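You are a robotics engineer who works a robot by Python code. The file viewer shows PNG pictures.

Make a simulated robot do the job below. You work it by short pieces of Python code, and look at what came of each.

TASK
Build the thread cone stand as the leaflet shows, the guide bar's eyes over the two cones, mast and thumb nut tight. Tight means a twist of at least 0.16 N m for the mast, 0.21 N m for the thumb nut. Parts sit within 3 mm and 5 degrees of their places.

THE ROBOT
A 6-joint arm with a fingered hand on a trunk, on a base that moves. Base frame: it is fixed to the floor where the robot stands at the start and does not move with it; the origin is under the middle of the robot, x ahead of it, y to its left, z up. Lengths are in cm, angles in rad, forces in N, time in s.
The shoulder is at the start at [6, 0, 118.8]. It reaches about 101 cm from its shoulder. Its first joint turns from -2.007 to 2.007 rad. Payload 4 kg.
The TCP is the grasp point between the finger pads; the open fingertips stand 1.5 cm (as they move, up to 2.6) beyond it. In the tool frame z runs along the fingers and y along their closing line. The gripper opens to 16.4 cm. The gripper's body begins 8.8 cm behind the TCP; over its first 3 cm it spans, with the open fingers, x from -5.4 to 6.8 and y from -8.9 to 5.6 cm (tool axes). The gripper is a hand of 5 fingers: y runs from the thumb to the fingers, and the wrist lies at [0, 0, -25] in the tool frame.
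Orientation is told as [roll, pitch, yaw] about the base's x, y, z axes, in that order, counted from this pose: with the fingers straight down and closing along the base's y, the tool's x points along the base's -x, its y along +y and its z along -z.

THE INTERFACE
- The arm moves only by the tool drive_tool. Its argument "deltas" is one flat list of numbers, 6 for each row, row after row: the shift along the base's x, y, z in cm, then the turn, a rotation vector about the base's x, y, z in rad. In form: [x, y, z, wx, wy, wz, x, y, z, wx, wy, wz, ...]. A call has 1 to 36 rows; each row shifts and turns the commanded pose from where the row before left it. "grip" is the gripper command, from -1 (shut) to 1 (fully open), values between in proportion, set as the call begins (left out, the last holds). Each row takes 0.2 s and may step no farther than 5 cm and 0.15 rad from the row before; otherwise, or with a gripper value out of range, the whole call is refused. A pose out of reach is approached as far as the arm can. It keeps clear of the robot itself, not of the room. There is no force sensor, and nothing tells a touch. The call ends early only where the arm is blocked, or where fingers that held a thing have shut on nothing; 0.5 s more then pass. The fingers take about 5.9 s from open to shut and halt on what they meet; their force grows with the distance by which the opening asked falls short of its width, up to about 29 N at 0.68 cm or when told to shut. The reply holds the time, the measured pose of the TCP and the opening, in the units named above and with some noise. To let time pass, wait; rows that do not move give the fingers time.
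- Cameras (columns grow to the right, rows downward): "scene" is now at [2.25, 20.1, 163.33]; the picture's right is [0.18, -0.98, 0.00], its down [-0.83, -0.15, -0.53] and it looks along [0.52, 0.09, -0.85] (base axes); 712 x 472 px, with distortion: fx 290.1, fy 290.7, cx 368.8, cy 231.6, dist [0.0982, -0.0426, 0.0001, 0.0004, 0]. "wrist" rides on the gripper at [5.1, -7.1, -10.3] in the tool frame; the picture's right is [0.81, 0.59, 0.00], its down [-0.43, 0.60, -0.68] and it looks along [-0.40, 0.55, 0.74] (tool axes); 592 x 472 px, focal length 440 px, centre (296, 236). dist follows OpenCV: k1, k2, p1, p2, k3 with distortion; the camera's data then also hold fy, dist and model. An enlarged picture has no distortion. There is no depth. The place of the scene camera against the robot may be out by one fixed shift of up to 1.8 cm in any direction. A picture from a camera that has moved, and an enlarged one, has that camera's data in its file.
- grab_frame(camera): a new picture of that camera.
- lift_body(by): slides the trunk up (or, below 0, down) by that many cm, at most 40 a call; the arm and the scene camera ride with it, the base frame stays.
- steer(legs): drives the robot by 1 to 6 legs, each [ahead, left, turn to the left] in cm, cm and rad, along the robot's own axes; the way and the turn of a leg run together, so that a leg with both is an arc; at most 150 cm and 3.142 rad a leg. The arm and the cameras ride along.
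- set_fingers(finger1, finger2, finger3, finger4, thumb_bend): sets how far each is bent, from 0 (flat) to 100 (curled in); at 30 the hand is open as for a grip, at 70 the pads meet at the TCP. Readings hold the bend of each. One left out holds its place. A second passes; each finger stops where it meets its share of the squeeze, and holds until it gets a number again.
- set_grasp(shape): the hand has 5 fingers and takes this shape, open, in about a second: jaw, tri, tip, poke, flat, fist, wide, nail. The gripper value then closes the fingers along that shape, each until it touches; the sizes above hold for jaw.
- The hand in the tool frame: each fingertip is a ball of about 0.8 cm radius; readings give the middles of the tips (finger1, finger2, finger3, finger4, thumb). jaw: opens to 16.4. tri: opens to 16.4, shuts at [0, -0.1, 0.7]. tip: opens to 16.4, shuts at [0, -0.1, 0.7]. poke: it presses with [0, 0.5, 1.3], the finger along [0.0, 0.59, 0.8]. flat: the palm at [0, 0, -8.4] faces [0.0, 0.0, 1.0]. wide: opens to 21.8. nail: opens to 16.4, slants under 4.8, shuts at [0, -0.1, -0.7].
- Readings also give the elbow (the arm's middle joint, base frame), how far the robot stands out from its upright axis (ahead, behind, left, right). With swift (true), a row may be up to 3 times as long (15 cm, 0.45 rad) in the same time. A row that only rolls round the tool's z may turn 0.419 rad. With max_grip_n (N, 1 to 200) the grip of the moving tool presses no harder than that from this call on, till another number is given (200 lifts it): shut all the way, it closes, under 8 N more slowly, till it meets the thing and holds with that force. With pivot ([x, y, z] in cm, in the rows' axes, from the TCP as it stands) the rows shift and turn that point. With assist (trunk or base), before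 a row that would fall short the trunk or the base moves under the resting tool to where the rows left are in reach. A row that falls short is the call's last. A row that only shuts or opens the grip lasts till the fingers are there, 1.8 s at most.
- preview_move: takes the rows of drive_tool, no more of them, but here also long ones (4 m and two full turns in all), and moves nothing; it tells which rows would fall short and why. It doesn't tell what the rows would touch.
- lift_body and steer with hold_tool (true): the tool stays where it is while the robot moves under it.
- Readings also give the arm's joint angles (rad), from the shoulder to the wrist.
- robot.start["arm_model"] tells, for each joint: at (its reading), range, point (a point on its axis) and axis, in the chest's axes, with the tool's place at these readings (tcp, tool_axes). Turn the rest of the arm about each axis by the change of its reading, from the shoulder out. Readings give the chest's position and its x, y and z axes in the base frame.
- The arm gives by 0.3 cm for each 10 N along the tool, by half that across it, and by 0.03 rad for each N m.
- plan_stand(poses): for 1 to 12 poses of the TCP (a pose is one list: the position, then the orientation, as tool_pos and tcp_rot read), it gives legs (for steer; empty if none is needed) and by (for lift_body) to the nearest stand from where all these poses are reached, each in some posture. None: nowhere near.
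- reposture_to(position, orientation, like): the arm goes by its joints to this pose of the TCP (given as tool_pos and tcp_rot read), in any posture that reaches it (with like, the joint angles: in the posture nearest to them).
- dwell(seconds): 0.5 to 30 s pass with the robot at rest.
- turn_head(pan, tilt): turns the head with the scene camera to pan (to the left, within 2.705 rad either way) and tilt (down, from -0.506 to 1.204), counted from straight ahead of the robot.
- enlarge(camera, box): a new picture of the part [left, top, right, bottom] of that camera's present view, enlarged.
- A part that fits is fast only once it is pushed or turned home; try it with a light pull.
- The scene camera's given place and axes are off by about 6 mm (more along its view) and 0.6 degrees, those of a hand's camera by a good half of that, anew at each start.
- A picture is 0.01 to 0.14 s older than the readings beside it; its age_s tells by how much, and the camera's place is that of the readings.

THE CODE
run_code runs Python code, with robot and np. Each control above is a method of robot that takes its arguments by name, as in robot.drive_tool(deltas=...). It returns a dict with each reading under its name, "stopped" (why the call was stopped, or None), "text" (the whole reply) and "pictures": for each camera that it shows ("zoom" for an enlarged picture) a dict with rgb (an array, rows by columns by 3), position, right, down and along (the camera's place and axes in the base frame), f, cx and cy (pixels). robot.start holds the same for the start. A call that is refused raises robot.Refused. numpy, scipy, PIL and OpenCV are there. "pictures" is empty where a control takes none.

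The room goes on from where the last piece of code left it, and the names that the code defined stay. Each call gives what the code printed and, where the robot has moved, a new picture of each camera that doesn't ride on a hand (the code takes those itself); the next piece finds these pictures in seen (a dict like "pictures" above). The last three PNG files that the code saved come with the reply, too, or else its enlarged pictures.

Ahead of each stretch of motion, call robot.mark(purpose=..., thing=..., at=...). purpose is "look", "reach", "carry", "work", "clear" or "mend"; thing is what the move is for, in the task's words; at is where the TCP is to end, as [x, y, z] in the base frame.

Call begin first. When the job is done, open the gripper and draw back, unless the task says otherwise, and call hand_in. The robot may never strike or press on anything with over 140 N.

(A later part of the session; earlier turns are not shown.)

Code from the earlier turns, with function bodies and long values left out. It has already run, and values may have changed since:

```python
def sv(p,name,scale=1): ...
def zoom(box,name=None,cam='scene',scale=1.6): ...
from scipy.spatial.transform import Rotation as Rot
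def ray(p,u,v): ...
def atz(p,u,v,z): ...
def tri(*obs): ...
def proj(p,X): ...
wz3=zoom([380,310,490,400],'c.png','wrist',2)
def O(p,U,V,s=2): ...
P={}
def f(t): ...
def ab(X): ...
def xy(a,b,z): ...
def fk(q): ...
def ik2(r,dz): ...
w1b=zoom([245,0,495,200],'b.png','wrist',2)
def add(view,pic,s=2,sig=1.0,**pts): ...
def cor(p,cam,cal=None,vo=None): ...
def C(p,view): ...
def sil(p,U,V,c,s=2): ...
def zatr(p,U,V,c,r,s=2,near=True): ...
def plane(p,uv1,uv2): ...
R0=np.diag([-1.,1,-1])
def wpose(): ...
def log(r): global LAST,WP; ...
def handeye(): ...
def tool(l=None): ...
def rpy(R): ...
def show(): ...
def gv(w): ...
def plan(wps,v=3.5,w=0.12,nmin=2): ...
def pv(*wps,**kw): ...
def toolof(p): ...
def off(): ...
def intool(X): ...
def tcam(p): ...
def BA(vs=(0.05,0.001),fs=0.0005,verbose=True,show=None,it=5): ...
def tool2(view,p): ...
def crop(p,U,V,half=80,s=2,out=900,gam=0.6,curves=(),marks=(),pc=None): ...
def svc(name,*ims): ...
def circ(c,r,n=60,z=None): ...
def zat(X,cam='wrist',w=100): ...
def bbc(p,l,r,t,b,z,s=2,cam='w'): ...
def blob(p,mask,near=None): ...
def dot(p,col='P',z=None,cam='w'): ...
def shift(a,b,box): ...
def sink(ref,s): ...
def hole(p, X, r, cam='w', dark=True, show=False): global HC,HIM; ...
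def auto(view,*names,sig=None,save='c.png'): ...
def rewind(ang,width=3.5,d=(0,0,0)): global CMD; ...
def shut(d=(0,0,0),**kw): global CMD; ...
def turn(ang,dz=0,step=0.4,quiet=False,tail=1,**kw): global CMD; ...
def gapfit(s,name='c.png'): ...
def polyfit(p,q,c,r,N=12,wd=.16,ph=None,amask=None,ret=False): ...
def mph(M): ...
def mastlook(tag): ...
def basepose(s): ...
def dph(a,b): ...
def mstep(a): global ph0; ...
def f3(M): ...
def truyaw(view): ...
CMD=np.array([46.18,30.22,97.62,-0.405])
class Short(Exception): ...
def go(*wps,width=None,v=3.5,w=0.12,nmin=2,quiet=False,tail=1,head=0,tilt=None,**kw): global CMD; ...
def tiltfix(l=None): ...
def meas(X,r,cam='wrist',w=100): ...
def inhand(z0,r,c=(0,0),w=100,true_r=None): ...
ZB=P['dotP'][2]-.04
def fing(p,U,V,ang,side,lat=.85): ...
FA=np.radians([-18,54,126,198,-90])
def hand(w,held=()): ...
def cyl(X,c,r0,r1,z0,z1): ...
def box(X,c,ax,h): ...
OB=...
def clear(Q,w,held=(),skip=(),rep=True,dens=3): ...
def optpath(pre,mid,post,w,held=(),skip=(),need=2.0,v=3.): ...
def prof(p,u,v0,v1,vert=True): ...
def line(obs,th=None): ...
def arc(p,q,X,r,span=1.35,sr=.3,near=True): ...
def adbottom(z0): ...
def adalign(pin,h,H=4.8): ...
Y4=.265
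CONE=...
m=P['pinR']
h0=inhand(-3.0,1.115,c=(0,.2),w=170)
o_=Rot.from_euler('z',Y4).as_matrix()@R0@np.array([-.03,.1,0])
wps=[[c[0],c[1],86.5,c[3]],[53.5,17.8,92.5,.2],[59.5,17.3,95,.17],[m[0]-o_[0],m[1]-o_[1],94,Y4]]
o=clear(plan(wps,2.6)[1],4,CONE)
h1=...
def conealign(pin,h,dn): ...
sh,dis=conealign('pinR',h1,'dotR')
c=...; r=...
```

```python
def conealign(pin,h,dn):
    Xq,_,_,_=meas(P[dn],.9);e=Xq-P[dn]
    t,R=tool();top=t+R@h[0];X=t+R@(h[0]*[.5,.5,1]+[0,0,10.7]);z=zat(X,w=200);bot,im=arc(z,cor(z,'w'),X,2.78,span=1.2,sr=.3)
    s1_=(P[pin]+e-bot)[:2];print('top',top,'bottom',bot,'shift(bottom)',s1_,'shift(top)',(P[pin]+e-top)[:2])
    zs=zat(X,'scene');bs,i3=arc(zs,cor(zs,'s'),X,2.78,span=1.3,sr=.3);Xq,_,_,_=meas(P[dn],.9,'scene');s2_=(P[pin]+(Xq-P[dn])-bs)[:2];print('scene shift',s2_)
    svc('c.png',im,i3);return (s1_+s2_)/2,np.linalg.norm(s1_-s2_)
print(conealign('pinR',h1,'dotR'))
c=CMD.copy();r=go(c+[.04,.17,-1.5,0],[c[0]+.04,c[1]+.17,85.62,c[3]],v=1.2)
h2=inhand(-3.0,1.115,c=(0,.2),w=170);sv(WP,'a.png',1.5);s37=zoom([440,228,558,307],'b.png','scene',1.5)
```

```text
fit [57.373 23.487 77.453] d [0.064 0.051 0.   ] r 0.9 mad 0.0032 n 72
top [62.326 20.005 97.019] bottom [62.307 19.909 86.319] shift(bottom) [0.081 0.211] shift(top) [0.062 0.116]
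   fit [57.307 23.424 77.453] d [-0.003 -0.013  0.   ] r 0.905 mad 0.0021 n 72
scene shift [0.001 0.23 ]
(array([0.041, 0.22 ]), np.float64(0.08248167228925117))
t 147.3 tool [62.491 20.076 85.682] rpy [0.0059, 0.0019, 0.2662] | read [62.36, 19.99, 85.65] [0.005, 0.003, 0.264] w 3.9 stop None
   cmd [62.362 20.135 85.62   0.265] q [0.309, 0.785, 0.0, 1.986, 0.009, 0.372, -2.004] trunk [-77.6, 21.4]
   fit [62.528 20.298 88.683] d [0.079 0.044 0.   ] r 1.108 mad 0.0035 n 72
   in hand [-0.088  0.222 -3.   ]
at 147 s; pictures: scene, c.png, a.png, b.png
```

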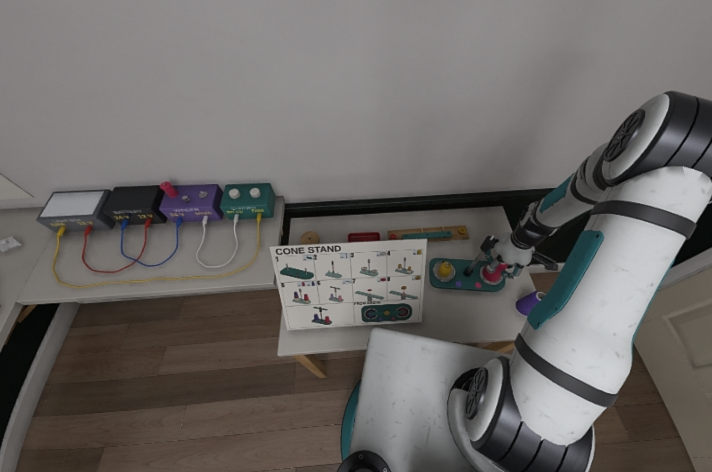

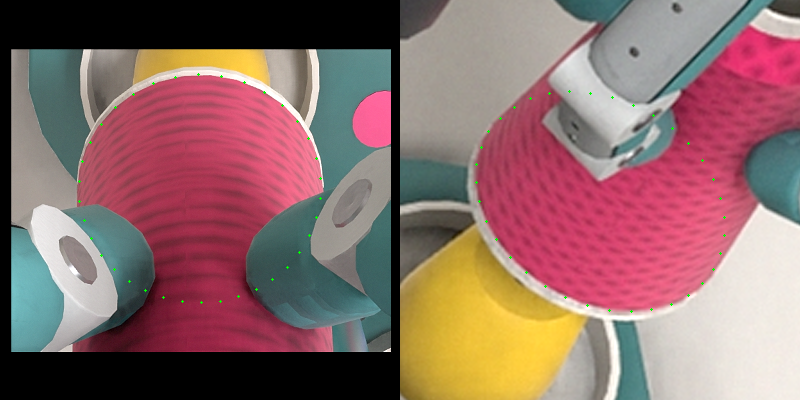

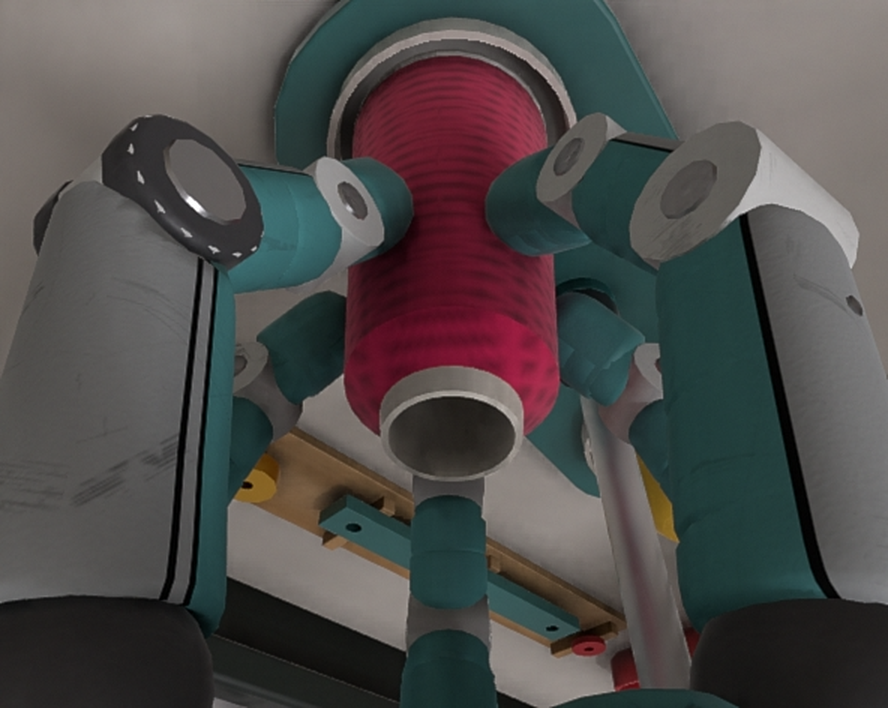

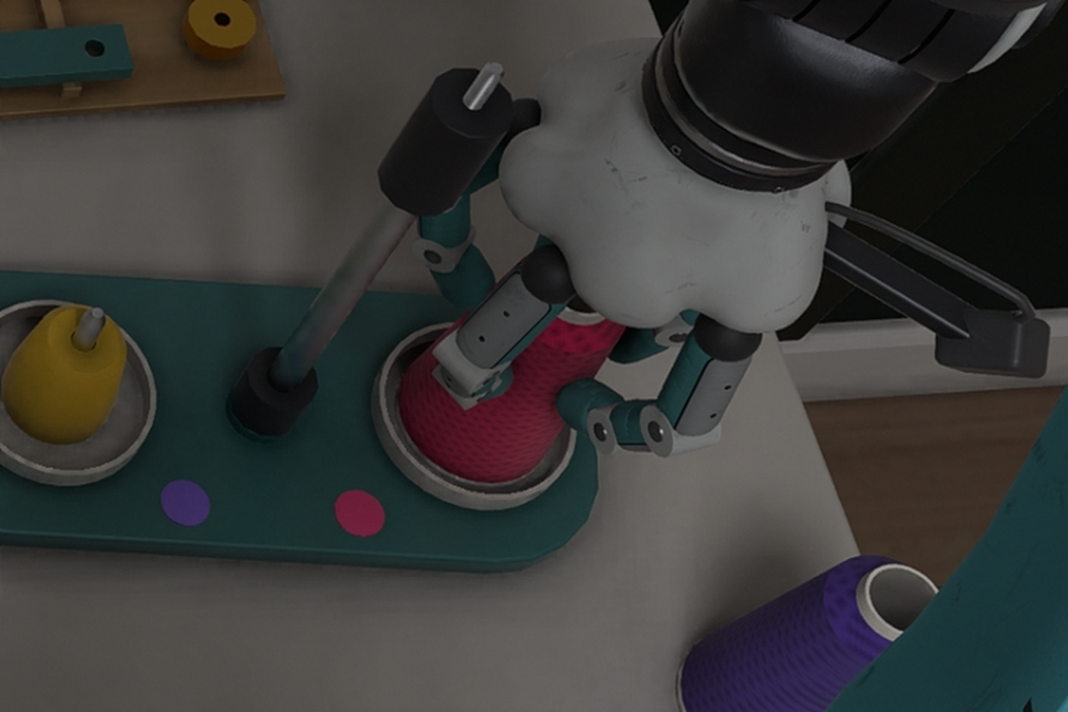

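```python
def conecheck(pin,wrist=True):
    X=np.r_[P[pin][:2],ZB+.6];ims=[]
    if wrist:
        z=zat(X,w=200);bot,im=arc(z,cor(z,'w'),X,2.78,span=1.2,sr=.3);Xr=np.r_[P[pin][:2],ZB+1.22];z=zat(Xr,w=240);dr,im2=arc(z,cor(z,'w'),Xr,3.36,span=1.3,sr=.3);print('wrist: cone - dish',(bot-dr)[:2],'dish-pin(raw)',(dr-Xr)[:2]);ims+=[im,im2]
    zs=zat(X,'scene');bs,i3=arc(zs,cor(zs,'s'),X,2.78,span=1.3,sr=.3);Xq,_,_,_=meas(P['dotR'],.9,'scene');print('scene: cone - pin',(bs-P[pin]-(Xq-P['dotR']))[:2]);svc('c.png',*ims,i3)
conecheck('pinR')
OB['coneRp']=lambda X:cyl(X,P['pinR'],2.85,2,77.7,88.75)
d=P['coneP'];c=CMD.copy();Y5=-.15
wps=[[c[0],c[1],90,c[3]],[60.3,16.5,92.7,.17],[d[0]+.6,d[1]+1,91.6,Y5+.03],[d[0],d[1],90,Y5]]
o=clear(plan(wps,3)[1],5.6)
```

```text
wrist: cone - dish [ 0.09  -0.006] dish-pin(raw) [0.03  0.172]
   fit [57.317 23.426 77.453] d [ 0.007 -0.01   0.   ] r 0.906 mad 0.0018 n 72
scene: cone - pin [ 0.083 -0.014]
clear: {'rod': (2.68, 0.0), 'head': (2.11, 2.0), 'pinR': (2.25, 0.0), 'coneP': (1.96, 9.0), 'adR': (2.22, 0.0), 'coneRp': (0.36, 0.0)} rows 9
at 147 s; pictures: c.png
```

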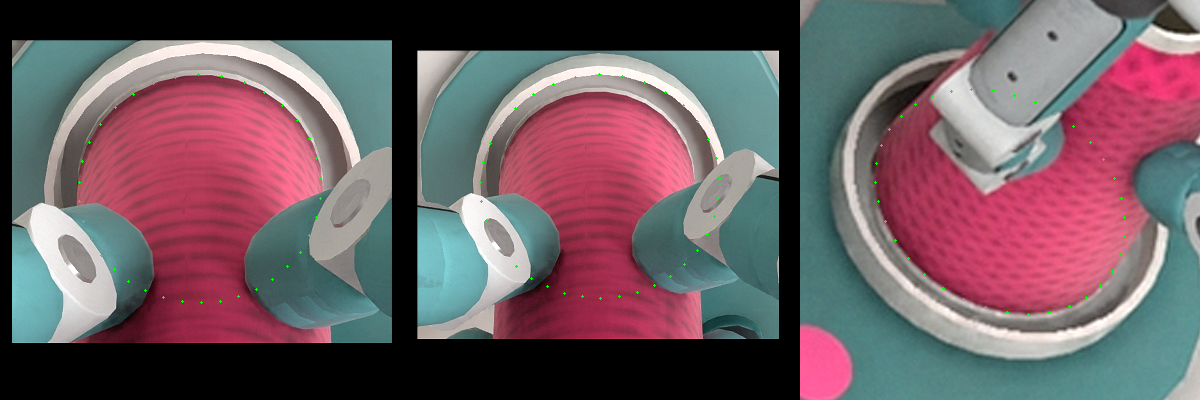

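```python
print(np.round(o['coneRp'],1))
robot.mark(purpose='reach',thing='purple cone',at=[d[0],d[1],84])
r=go(*wps,width=5.6,v=3,head=1)
sv(WP,'a.png',1.5)
Xd,z,uv,i1=meas(P['coneP'],1.11,w=130);print('in tool',intool(Xd),Xd-tool()[0]);svc('c.png',i1)
s35=zoom([440,228,558,307],'b.png','scene',1.5)
```

```text
[0.4 0.4 0.4 0.4 0.5 0.5 0.6 0.6 0.6 1.1 1.3 1.7 2.2 2.3 2.3 2.4 2.5 3.  3.6 4.1 4.7 5.3 5.5 5.7 6.  6.  6.  6. ]
t 150.8 tool [55.273  8.504 89.933] rpy [0.0075, 0.0001, -0.1525] | read [55.16, 8.56, 90.0] [0.005, 0.002, -0.152] w 5.53 stop None
   cmd [55.312  8.497 90.    -0.15 ] q [0.609, 0.627, 0.0, 2.133, 0.014, 0.384, -1.89] trunk [-77.6, 21.4]
   fit [55.245  8.531 86.963] d [-0.067  0.035  0.   ] r 1.106 mad 0.0013 n 72
in tool [0.032 0.    2.97 ] [-0.028  0.027 -2.97 ]
at 151 s; pictures: scene, a.png, c.png, b.png
```

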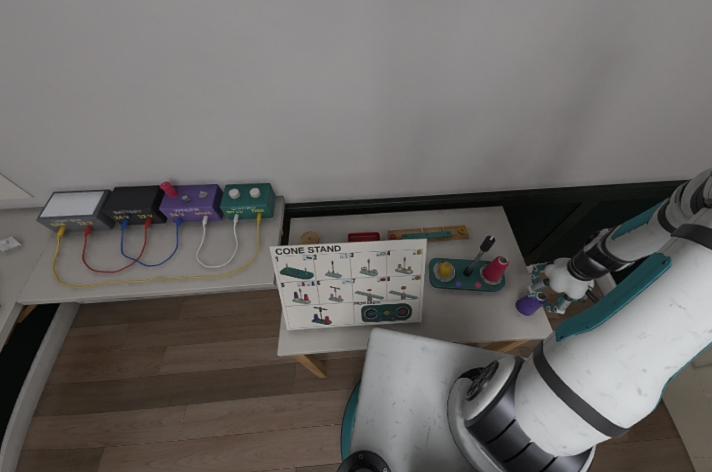

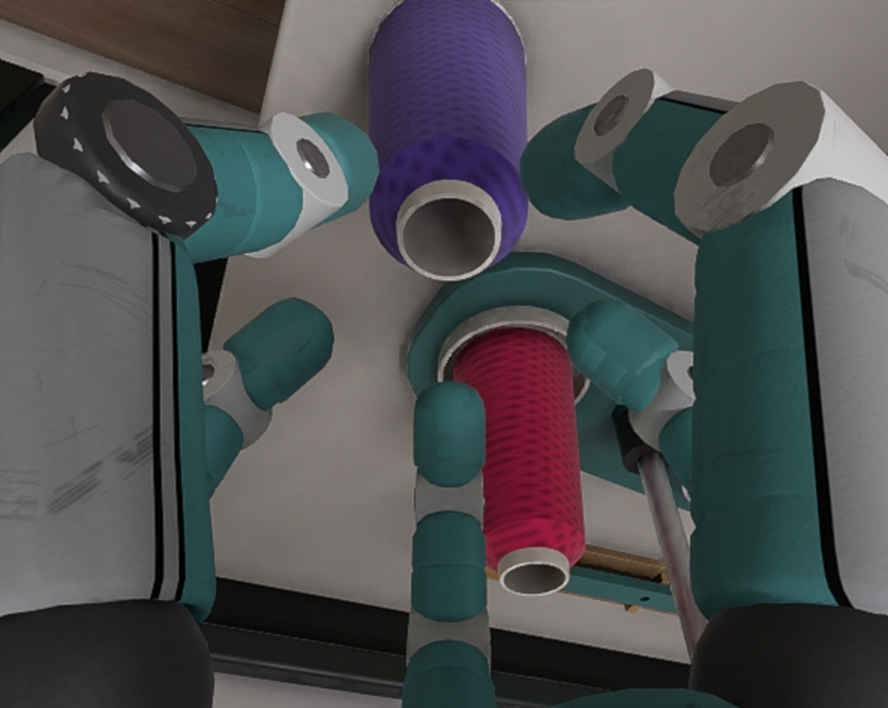

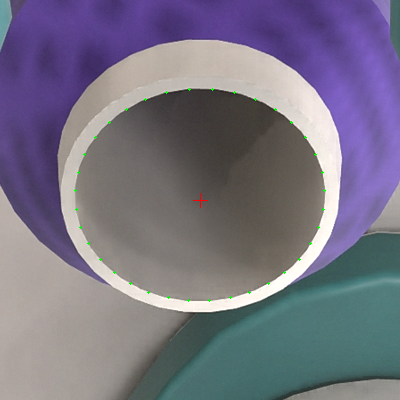

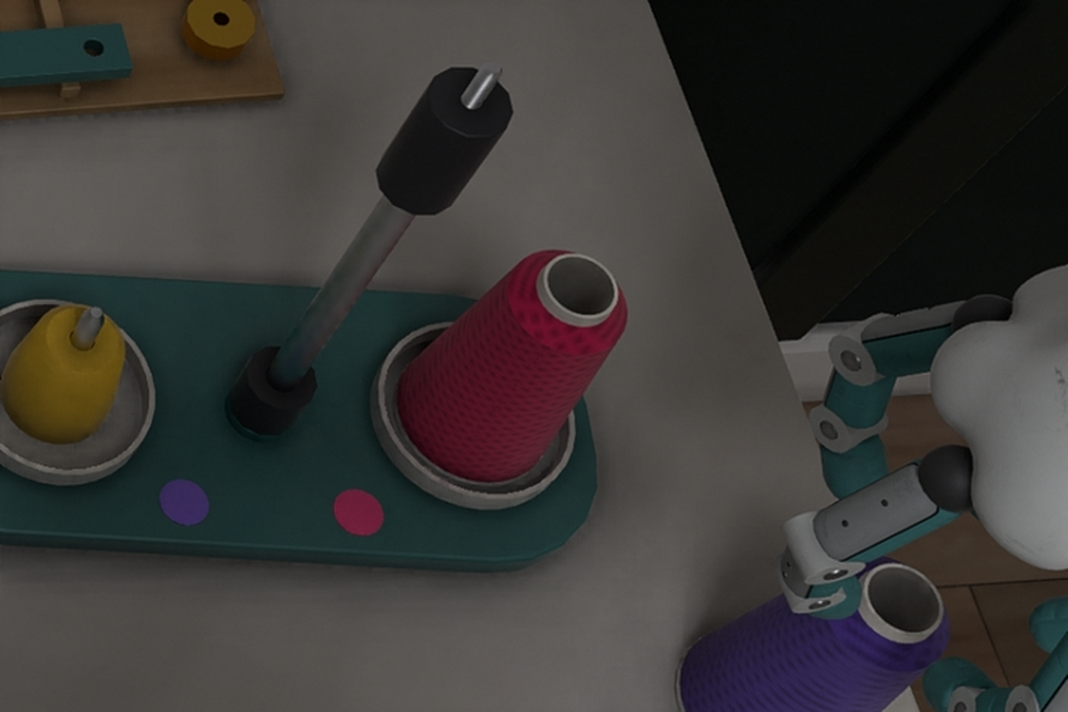

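```python
c=CMD.copy()
r=go([c[0]-.0,c[1]+.03,84.05,c[3]],width=5.2,v=1.5,tail=0)
r=shut(max_grip_n=12)
h0=inhand(-2.9,1.11,w=170);del OB['coneP']
m=P['pinL'];c=CMD.copy();o_=Rot.from_euler('z',-.363).as_matrix()@R0@(h0[0]*.5)
best=None
for wp in ([[c[0],c[1],86,c[3]],[51,17,90.5,-.1],[49.3,29,93.8,y1],[x2,y2,95.1,y3],[m[0]-o_[0],m[1]-o_[1],94,-.363]] for y1 in(-.1,0,.1) for x2,y2 in[(53,34),(53,35),(54,35.3),(52.5,33.5)] for y3 in(-.2,-.1,0)):
    o=clear(plan(wp,2.6)[1],4,CONE,rep=False);mn=min(v.min() for k,v in o.items() if k!='pinL')
    if best is None or mn>best[0]+.05:best=(mn,wp)
wps=best[1];print(np.array(wps));o=clear(plan(wps,2.6)[1],4,CONE)
if 3.3<r['grip_width']<4.7 and best[0]>1.2:
    robot.mark(purpose='carry',thing='purple cone',at=[m[0],m[1],85.8])
    r=go(*wps,v=2.6)
    h1=inhand(-2.9,1.11,c=h0[0][:2],w=170);sv(WP,'a.png',1.5);s36=zoom([410,218,528,297],'b.png','scene',1.5)
    sh,dis=conealign('pinL',h1,'dotP')
```

```text
t 153.0 tool [55.29   8.579 84.11 ] rpy [0.005, 0.001, -0.1511] | read [55.26, 8.54, 84.19] [0.005, 0.0, -0.152] w 5.19 stop None
   cmd [55.312  8.527 84.05  -0.15 ] q [0.607, 0.785, 0.0, 2.079, 0.017, 0.278, -1.894] trunk [-77.6, 21.4]
t 154.5 tool [55.3    8.572 84.082] rpy [0.0052, 0.0009, -0.1509] | read [55.27, 8.53, 84.16] [0.005, 0.0, -0.152] w 4.06 stop None
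   cmd [55.312  8.527 84.05  -0.15 ] q [0.607, 0.787, 0.0, 2.079, 0.017, 0.278, -1.894] trunk [-77.6, 21.4]
   tips [[2.66, -0.91, 0.57], [1.64, 2.34, 0.63], [-1.54, 2.17, 0.57], [-2.58, -0.91, 0.63], [0.06, -2.64, 0.62]] [0.048 0.01  0.604]
   fit [55.292  8.621 86.982] d [-0.009  0.064  0.   ] r 1.107 mad 0.0015 n 72
   in hand [ 0.018  0.062 -2.9  ]
[[55.312  8.527 86.    -0.15 ]
 [51.    17.    90.5   -0.1  ]
 [49.3   29.    93.8   -0.1  ]
 [53.    34.    95.1    0.   ]
 [58.161 35.061 94.    -0.363]]
clear: {'rod': (2.75, 18.0), 'head': (2.05, 18.0), 'pinL': (0.95, 18.0), 'leaf': (2.29, 14.7), 'adL': (3.3, 18.0)} rows 18
t 159.0 tool [58.393 35.085 93.948] rpy [-0.003, -0.0018, -0.3679] | read [58.19, 35.07, 93.84] [-0.002, 0.001, -0.365] w 4.11 stop None
   cmd [58.161 35.061 94.    -0.363] q [-0.038, 0.513, 0.0, 2.175, -0.002, 0.454, -1.014] trunk [-77.6, 21.4]
   fit [58.368 35.197 96.848] d [-0.028  0.038  0.   ] r 1.112 mad 0.0061 n 72
   in hand [ 0.058  0.087 -2.9  ]
   fit [55.855 29.324 77.451] d [ 0.24 -0.28  0.  ] r 0.9 mad nan n 0
top [58.368 35.197 96.848] bottom [58.46  35.087 86.148] shift(bottom) [-0.057 -0.274] shift(top) [ 0.035 -0.384]
   fit [55.612 29.597 77.451] d [-0.003 -0.007  0.   ] r 0.898 mad 0.0025 n 72
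scene shift [-0.182  0.015]
at 159 s; pictures: scene, a.png, b.png, c.png
```

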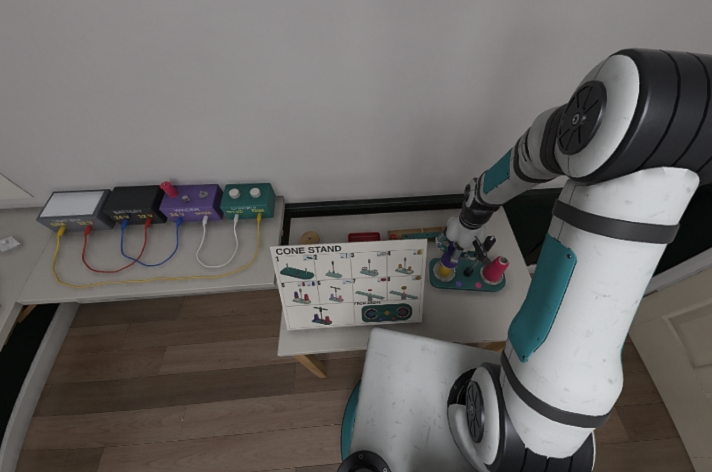

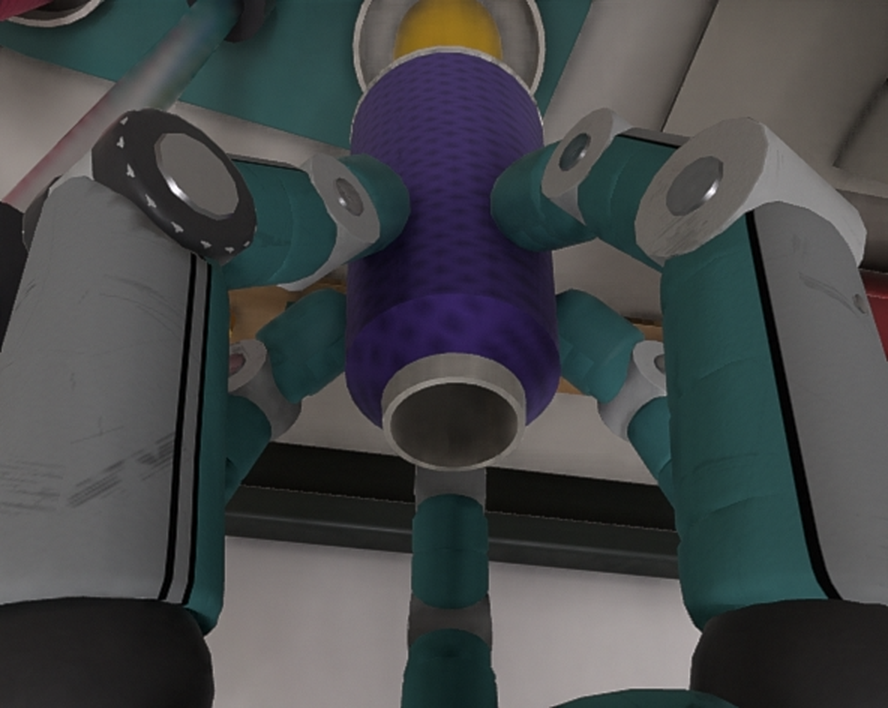

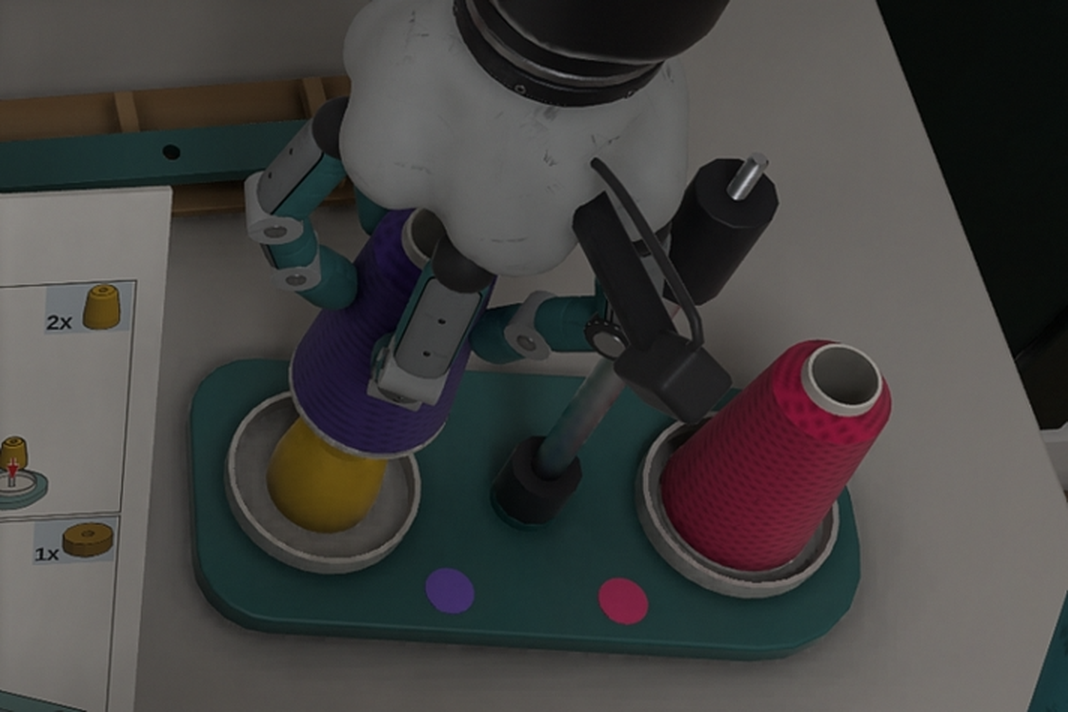

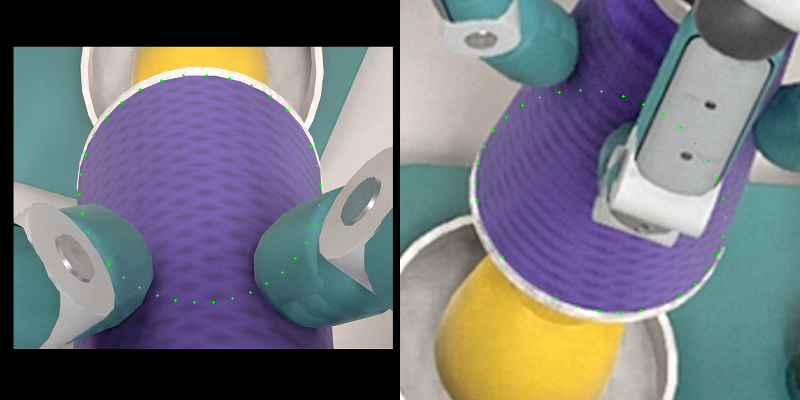

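```python
c=CMD.copy();r=go(c+[-.16,0,-1.5,0],[c[0]-.16,c[1],85.78,c[3]],v=1.2)
h2=inhand(-2.9,1.11,c=h0[0][:2],w=170);sv(WP,'a.png',1.5);s37=zoom([410,228,528,307],'b.png','scene',1.5);conecheck('pinL')
# bar and washer geometry
p=C(wz3,'w0');m=P['barC'];k1=atz(p,680/2,425/2,m[2]);k2=atz(p,590/2,490/2,m[2]);print(ab(k1),ab(k2),np.linalg.norm(k1-k2),'bar bottom',sil(p,671,387,k1))
print('ribs',[ab(atz(C(w1b,'w1'),u/2,v/2,77.35)) for u,v in[(37,545),(58,560),(284,716),(304,731),(720,822),(735,835),(590,930)]])
print({k:ab(P[k]) for k in('barL','barC','barR','washer','nut')})
bd=P['barL']-P['barR'];pd=P['pinL']-P['pinR'];print(np.arctan2(bd[1],bd[0]),np.arctan2(pd[1],pd[0]),np.linalg.norm(bd),np.linalg.norm(pd))
```

```text
t 161.1 tool [57.912 35.018 85.879] rpy [-0.0028, 0.0001, -0.3673] | read [57.96, 34.94, 85.89] [-0.003, 0.002, -0.365] w 4.11 stop None
   cmd [58.001 35.061 85.78  -0.363] q [-0.038, 0.728, 0.0, 2.126, -0.003, 0.29, -1.014] trunk [-77.6, 21.4]
   fit [57.89  35.128 88.779] d [-0.03   0.039  0.   ] r 1.111 mad 0.006 n 72
   in hand [ 0.061  0.087 -2.9  ]
wrist: cone - dish [-0.09  -0.082] dish-pin(raw) [-0.09  0.03]
   fit [57.318 23.429 77.453] d [ 0.008 -0.008  0.   ] r 0.903 mad 0.0012 n 72
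scene: cone - pin [-0.076 -0.142]
[80.703 21.963 78.161] [82.85  22.052 78.161] 2.149253122198279 bar bottom [ 0.025 77.467]
ribs [array([85.659,  5.862, 77.35 ]), array([85.656,  6.508, 77.35 ]), array([85.486, 13.82 , 77.35 ]), array([85.498, 14.533, 77.35 ]), array([80.366, 25.326, 77.35 ]), array([80.392, 25.977, 77.35 ]), array([85.292, 25.276, 77.35 ])]
{'barL': array([81.859, 20.669, 78.159]), 'barC': array([81.984, 12.884, 78.161]), 'barR': array([82.122,  5.095, 78.16 ]), 'washer': array([82.455, 25.427, 77.769]), 'nut': array([83.247, -0.493, 77.978])}
1.9873519688710173 1.8410179980936807 15.575463543767261 15.589048949880164
at 161 s; pictures: scene, a.png, b.png, c.png
```

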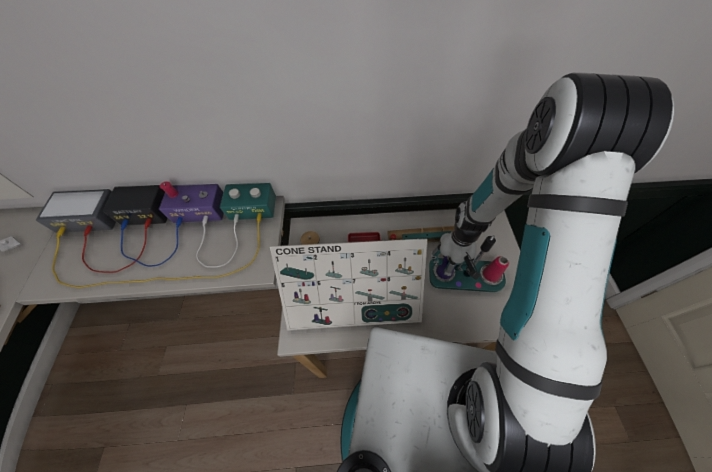

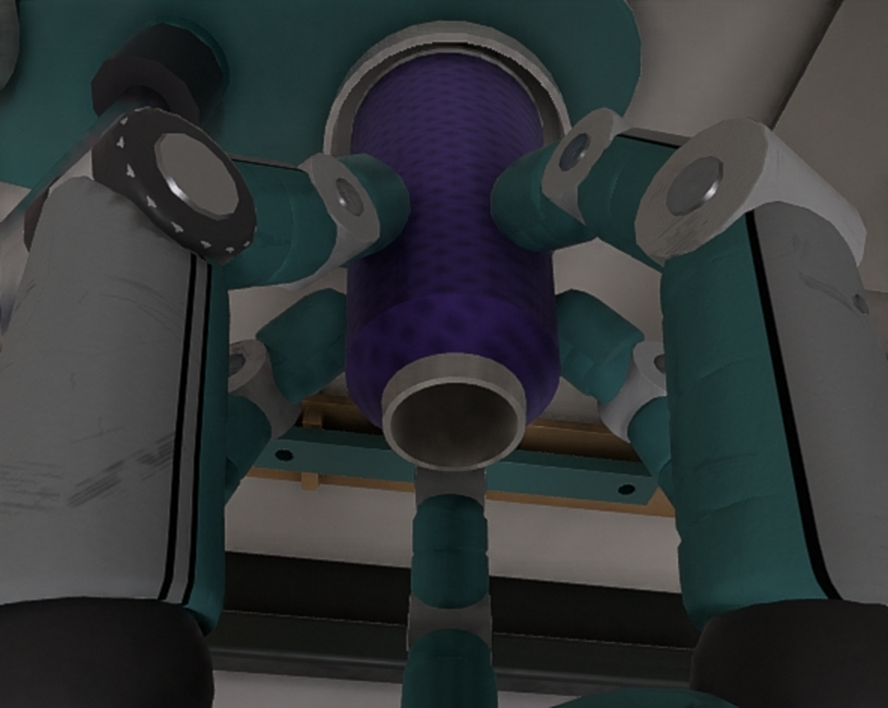

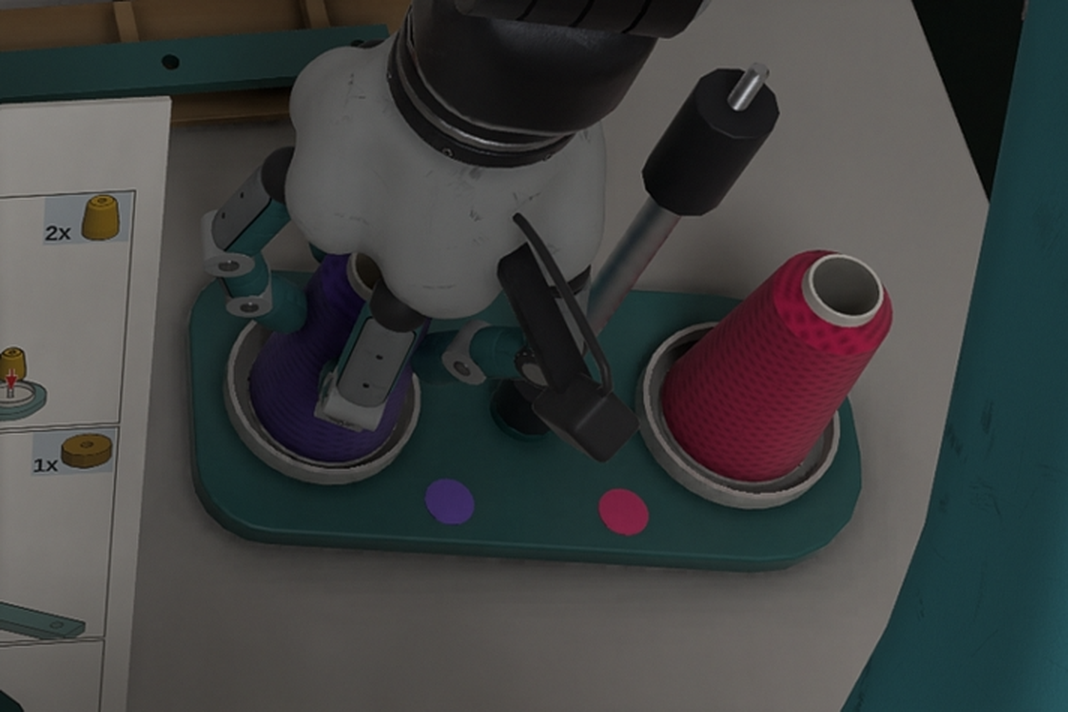

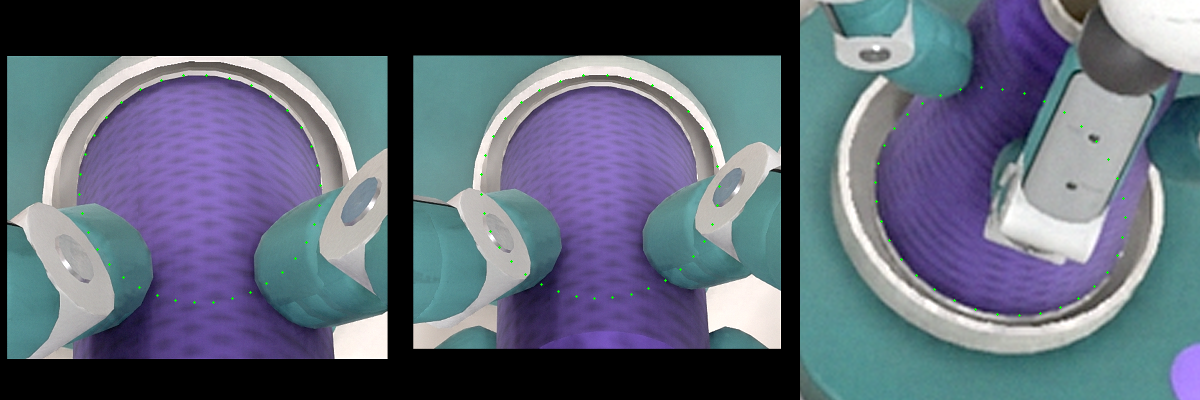

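```python
r=go(CMD+[.05,.08,-.08,0],v=.2,tail=0);conecheck('pinL')
OB['conePp']=lambda X:cyl(X,P['pinL'],2.85,2,77.7,88.75)
_hand=hand;SHAPE='jaw'
def hand(w,held=()):
    H=_hand(w,held)
    if SHAPE=='tri':
        J=np.array([[11.9,-1.2,.9],[10.8,-3,1.1],[8.8,-5.7,1.2],[4.5,-9.3,1.2]]);L=np.concatenate([np.linspace(J[i],J[i+1],n,endpoint=False) for i,n in enumerate([2,3,4])])
        for k in(0,3): H[k*12:k*12+9]=[[r*np.cos(FA[k]),r*np.sin(FA[k]),z,q] for r,z,q in L]
    return H
SHAPE='tri';ub=bd/np.linalg.norm(bd);g=P['barC']-2.7*ub;YB=np.arctan2(bd[1],bd[0])-np.pi;c=CMD.copy();print(g,YB)
wps=[[c[0],c[1],90,c[3]],[62,37,93,-.55],[69,40.5,92,-.9],[g[0],g[1],86.5,YB+.03],[g[0],g[1],82,YB]]
Q=plan(wps,1.8,.08)[1]
for w_ in(16.4,13,10,7,4): print(w_,end=' ');o=clear(Q,w_)
```

```text
t 161.6 tool [57.923 35.056 85.806] rpy [-0.0015, 0.0006, -0.3653] | read [58.09, 35.12, 85.76] [-0.003, 0.002, -0.365] w 4.11 stop None
   cmd [58.051 35.141 85.7   -0.363] q [-0.04, 0.731, 0.0, 2.122, -0.003, 0.29, -1.012] trunk [-77.6, 21.4]
wrist: cone - dish [-0.06  -0.014] dish-pin(raw) [-0.142  0.   ]
   fit [57.322 23.426 77.453] d [ 0.013 -0.011  0.   ] r 0.902 mad 0.0013 n 72
scene: cone - pin [-0.081 -0.057]
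[71.601 41.301 78.162] -1.1542406847187758
16.4 clear: {'rod': (1.63, 7.3), 'head': (0.96, 7.0), 'leaf': (1.3, 7.3), 'adL': (2.84, 19.0), 'conePp': (1.97, 19.0)} rows 19
13 clear: {'rod': (1.8, 6.7), 'head': (1.1, 6.7), 'leaf': (1.3, 7.3), 'conePp': (2.63, 9.3)} rows 19
10 clear: {'rod': (1.92, 6.3), 'head': (1.22, 6.3), 'leaf': (1.3, 7.3), 'conePp': (2.57, 0.0)} rows 19
7 clear: {'rod': (2.13, 6.0), 'head': (1.43, 6.0), 'pinL': (2.96, 0.0), 'leaf': (1.3, 7.3), 'adL': (2.75, 0.0), 'conePp': (1.07, 0.0)} rows 19
4 clear: {'rod': (2.5, 5.7), 'head': (1.8, 5.7), 'pinL': (1.46, 0.0), 'leaf': (1.3, 7.3), 'adL': (1.87, 0.0), 'conePp': (-0.43, 0.0)} rows 19
at 162 s; pictures: scene, c.png
```

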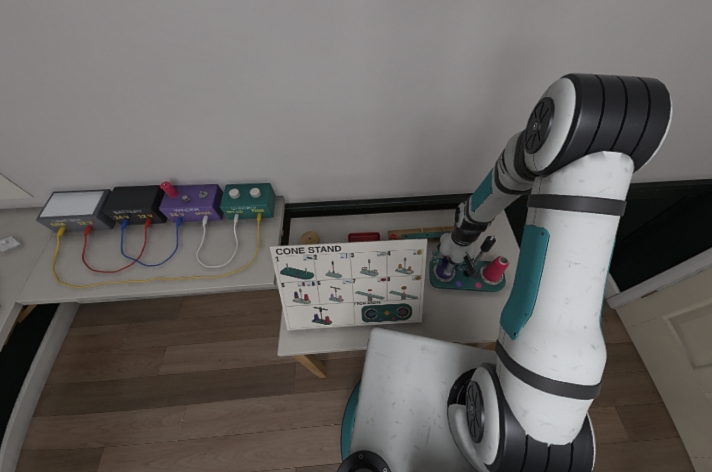

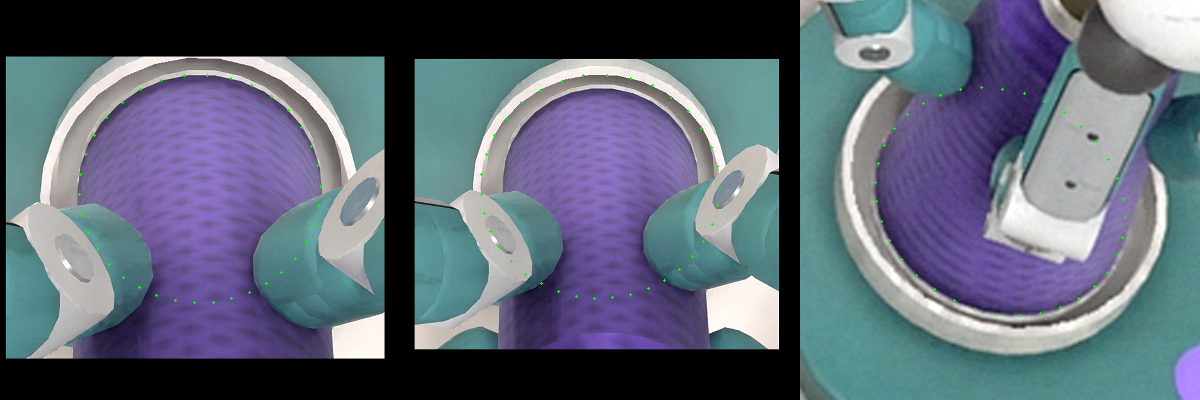

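```python
SHAPE='jaw'
wps=[[c[0],c[1],90,c[3]],[62,37,92.6,-.55],[g[0]-.3,g[1]-.1,91.5,YB+.1]]
o=clear(plan(wps,3)[1],6)
if min(v.min() for k,v in o.items() if k!='conePp')>1.1:
    robot.mark(purpose='reach',thing='guide bar',at=[g[0],g[1],78.5])
    r=go(*wps,width=6,v=3,head=1,tail=0)
    r=robot.set_grasp(shape='tri');log(r);SHAPE='tri';print(r['text'])
    sv(WP,'a.png',1.5);s38=zoom([385,195,545,302],'b.png','scene',2)
```

```text
clear: {'rod': (2.23, 4.0), 'head': (1.53, 4.0), 'pinL': (2.41, 0.0), 'adL': (2.37, 0.0), 'conePp': (0.52, 0.0)} rows 10
t 165.3 tool [71.138 41.12  91.397] rpy [-0.0026, -0.0048, -1.053] | read [71.29, 41.24, 91.45] [-0.003, -0.002, -1.052] w 6.11 stop None
   cmd [71.301 41.201 91.5   -1.054] q [-0.103, 0.808, 0.0, 1.682, -0.005, 0.651, -0.258] trunk [-77.6, 21.4]
clock: 166.2
tool_pos: [71.28, 41.21, 91.47]
tcp_rot: [-0.001, -0.002, -1.052]
grip_width: 15.57
shape: tri
bend: [0.0, 31.0, 31.0, 8.0, 33.0]
fingertips: [[11.08, -3.65, -0.88], [5.19, 7.19, 0.7], [-5.22, 7.1, 0.67], [-11.01, -3.63, -0.88], [-0.03, -8.77, 0.71]]
joint angles: [-0.103, 0.808, 0.0, 1.682, -0.005, 0.649, -0.26]
elbow: [44.3, 34.48, 146.32]
trunk travel left (down, up): [-77.6, 21.4]
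robot x, y, heading: [10.96, 26.19, 0.15]
stands out: [71.3, 34.2, 30.8, 31.0]
chest position: [11.21, 26.37, 124.86]
chest axes: [[0.9887, 0.1502, -0.0019], [-0.1502, 0.9887, -0.0011], [0.0017, 0.0014, 1.0]]
head pan, tilt: [0.178, 1.007]
at 166 s; pictures: scene, a.png, b.png
```

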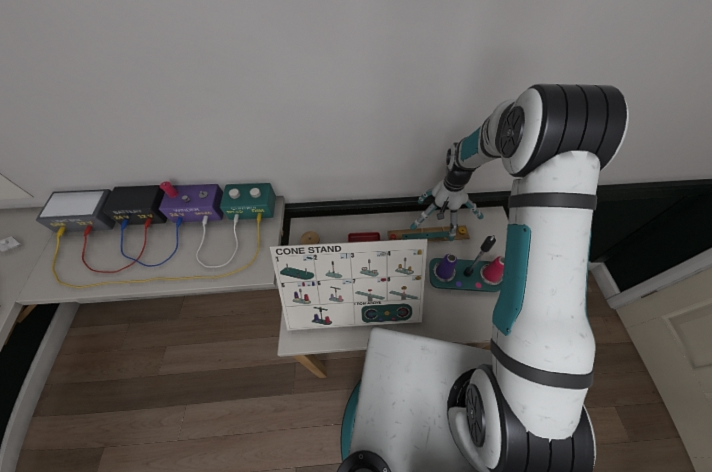

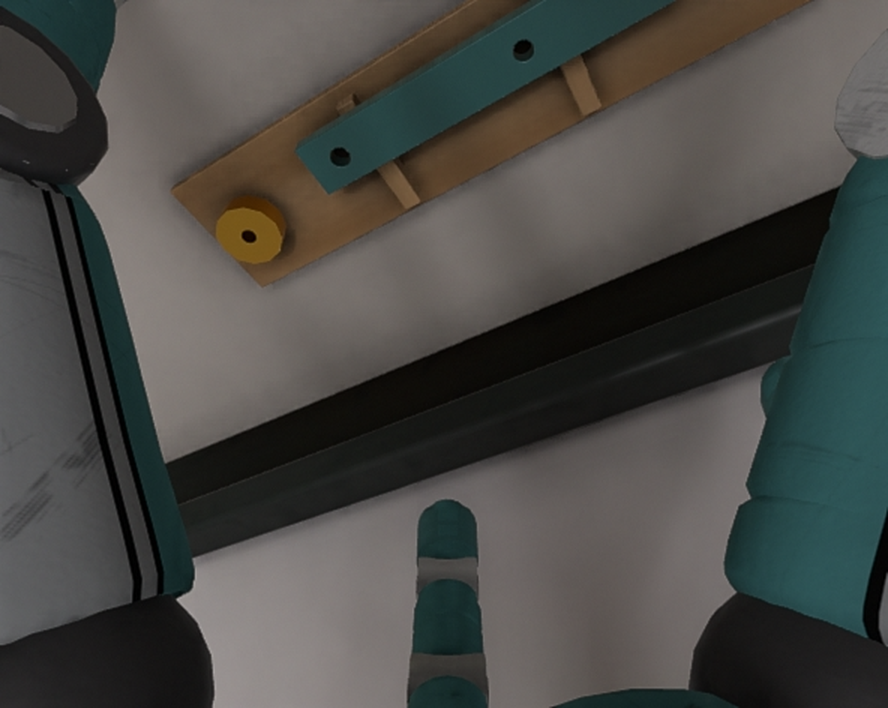

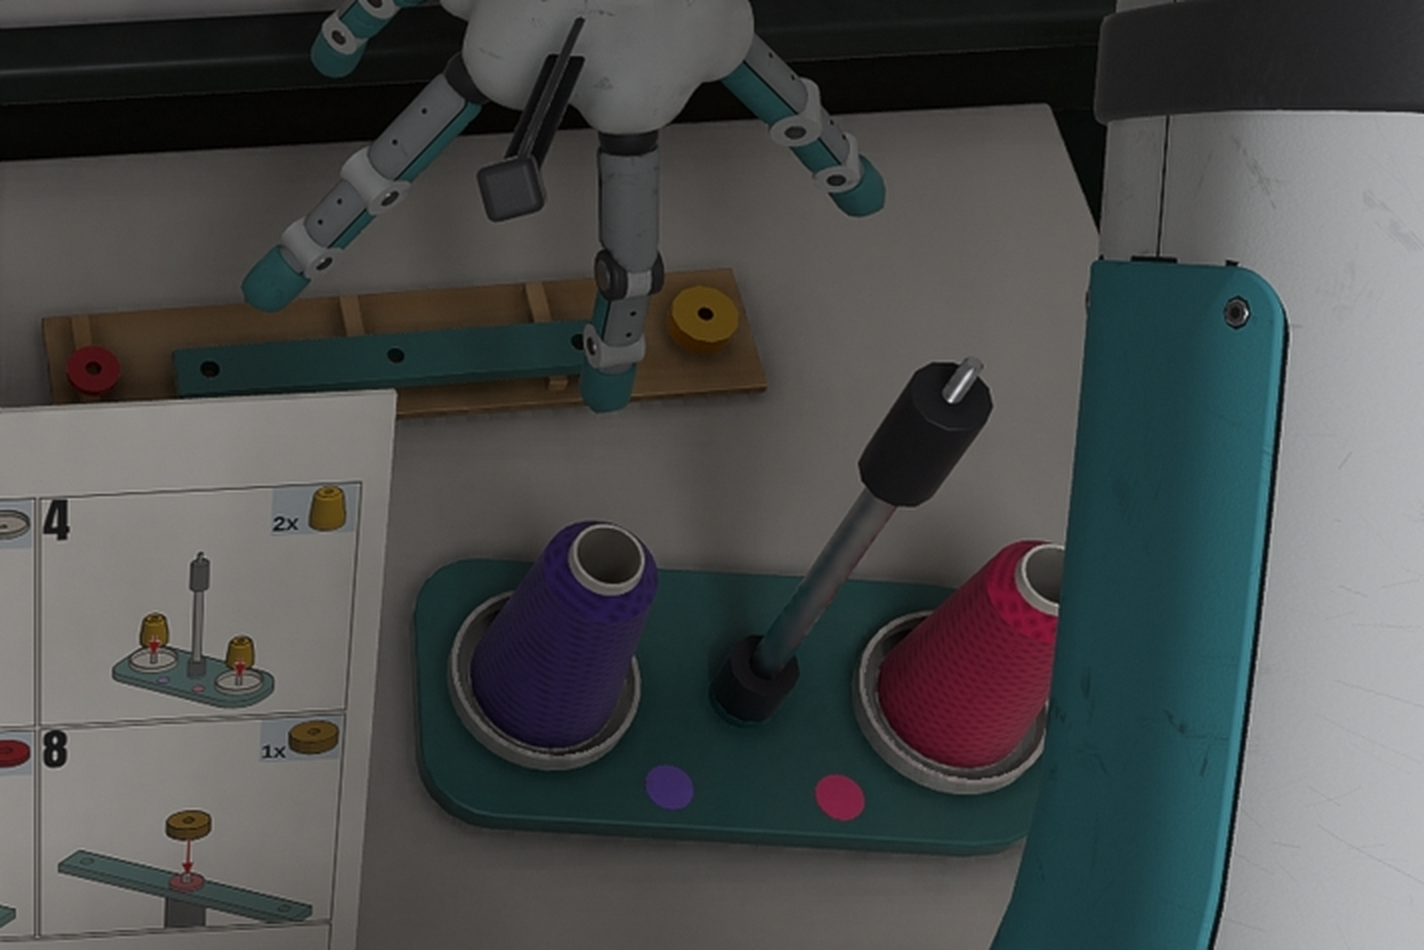

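```python
auto('w38','barC','barR','nut',save=None)
nb=np.array([ub[1],-ub[0],0]);g=P['barC']-2.6*ub+.2*nb
r=go([g[0],g[1],86,YB+.03],[g[0],g[1],80.8,YB],width=4.2,v=.7,w=.02)
print(r['fingertips']);i=auto('w39','barC','barR',save='b.png');sv(WP,'a.png',2)
Xc,_,_,_=meas(P['barC'],.36);print('hole in tool',intool(Xc))
```

```text
fit [70.485 43.716 78.161] d [-0.023 -0.054  0.   ] r 0.364 mad 0.0044 n 72
   fit [73.638 36.602 78.16 ] d [-0.029 -0.048  0.   ] r 0.404 mad 0.0029 n 72
   fit [76.841 31.906 77.978] d [-0.037 -0.033  0.   ] r 0.329 mad 0.0017 n 72
t 170.3 tool [71.71  41.33  80.726] rpy [0.0046, -0.0026, -1.1481] | read [71.75, 41.44, 80.72] [0.005, -0.001, -1.149] w 4.02 stop None
   cmd [71.744 41.473 80.8   -1.154] q [-0.105, 1.054, 0.0, 1.562, -0.002, 0.52, -0.166] trunk [-77.6, 21.4]
[[11.34, -3.65, -1.09], [1.64, 2.31, 0.67], [-1.74, 2.34, 0.77], [-11.0, -3.58, -0.76], [-0.03, -2.91, 0.68]]
   fit [70.556 43.678 78.161] d [ 0.048 -0.092  0.   ] r 0.365 mad 0.0034 n 72
   fit [73.714 36.551 78.16 ] d [ 0.047 -0.098  0.   ] r 0.403 mad 0.0028 n 72
   fit [70.556 43.678 78.161] d [ 0.047 -0.092  0.   ] r 0.365 mad 0.0034 n 72
hole in tool [ 2.621 -0.101  2.557]
at 170 s; pictures: scene, b.png, a.png
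```

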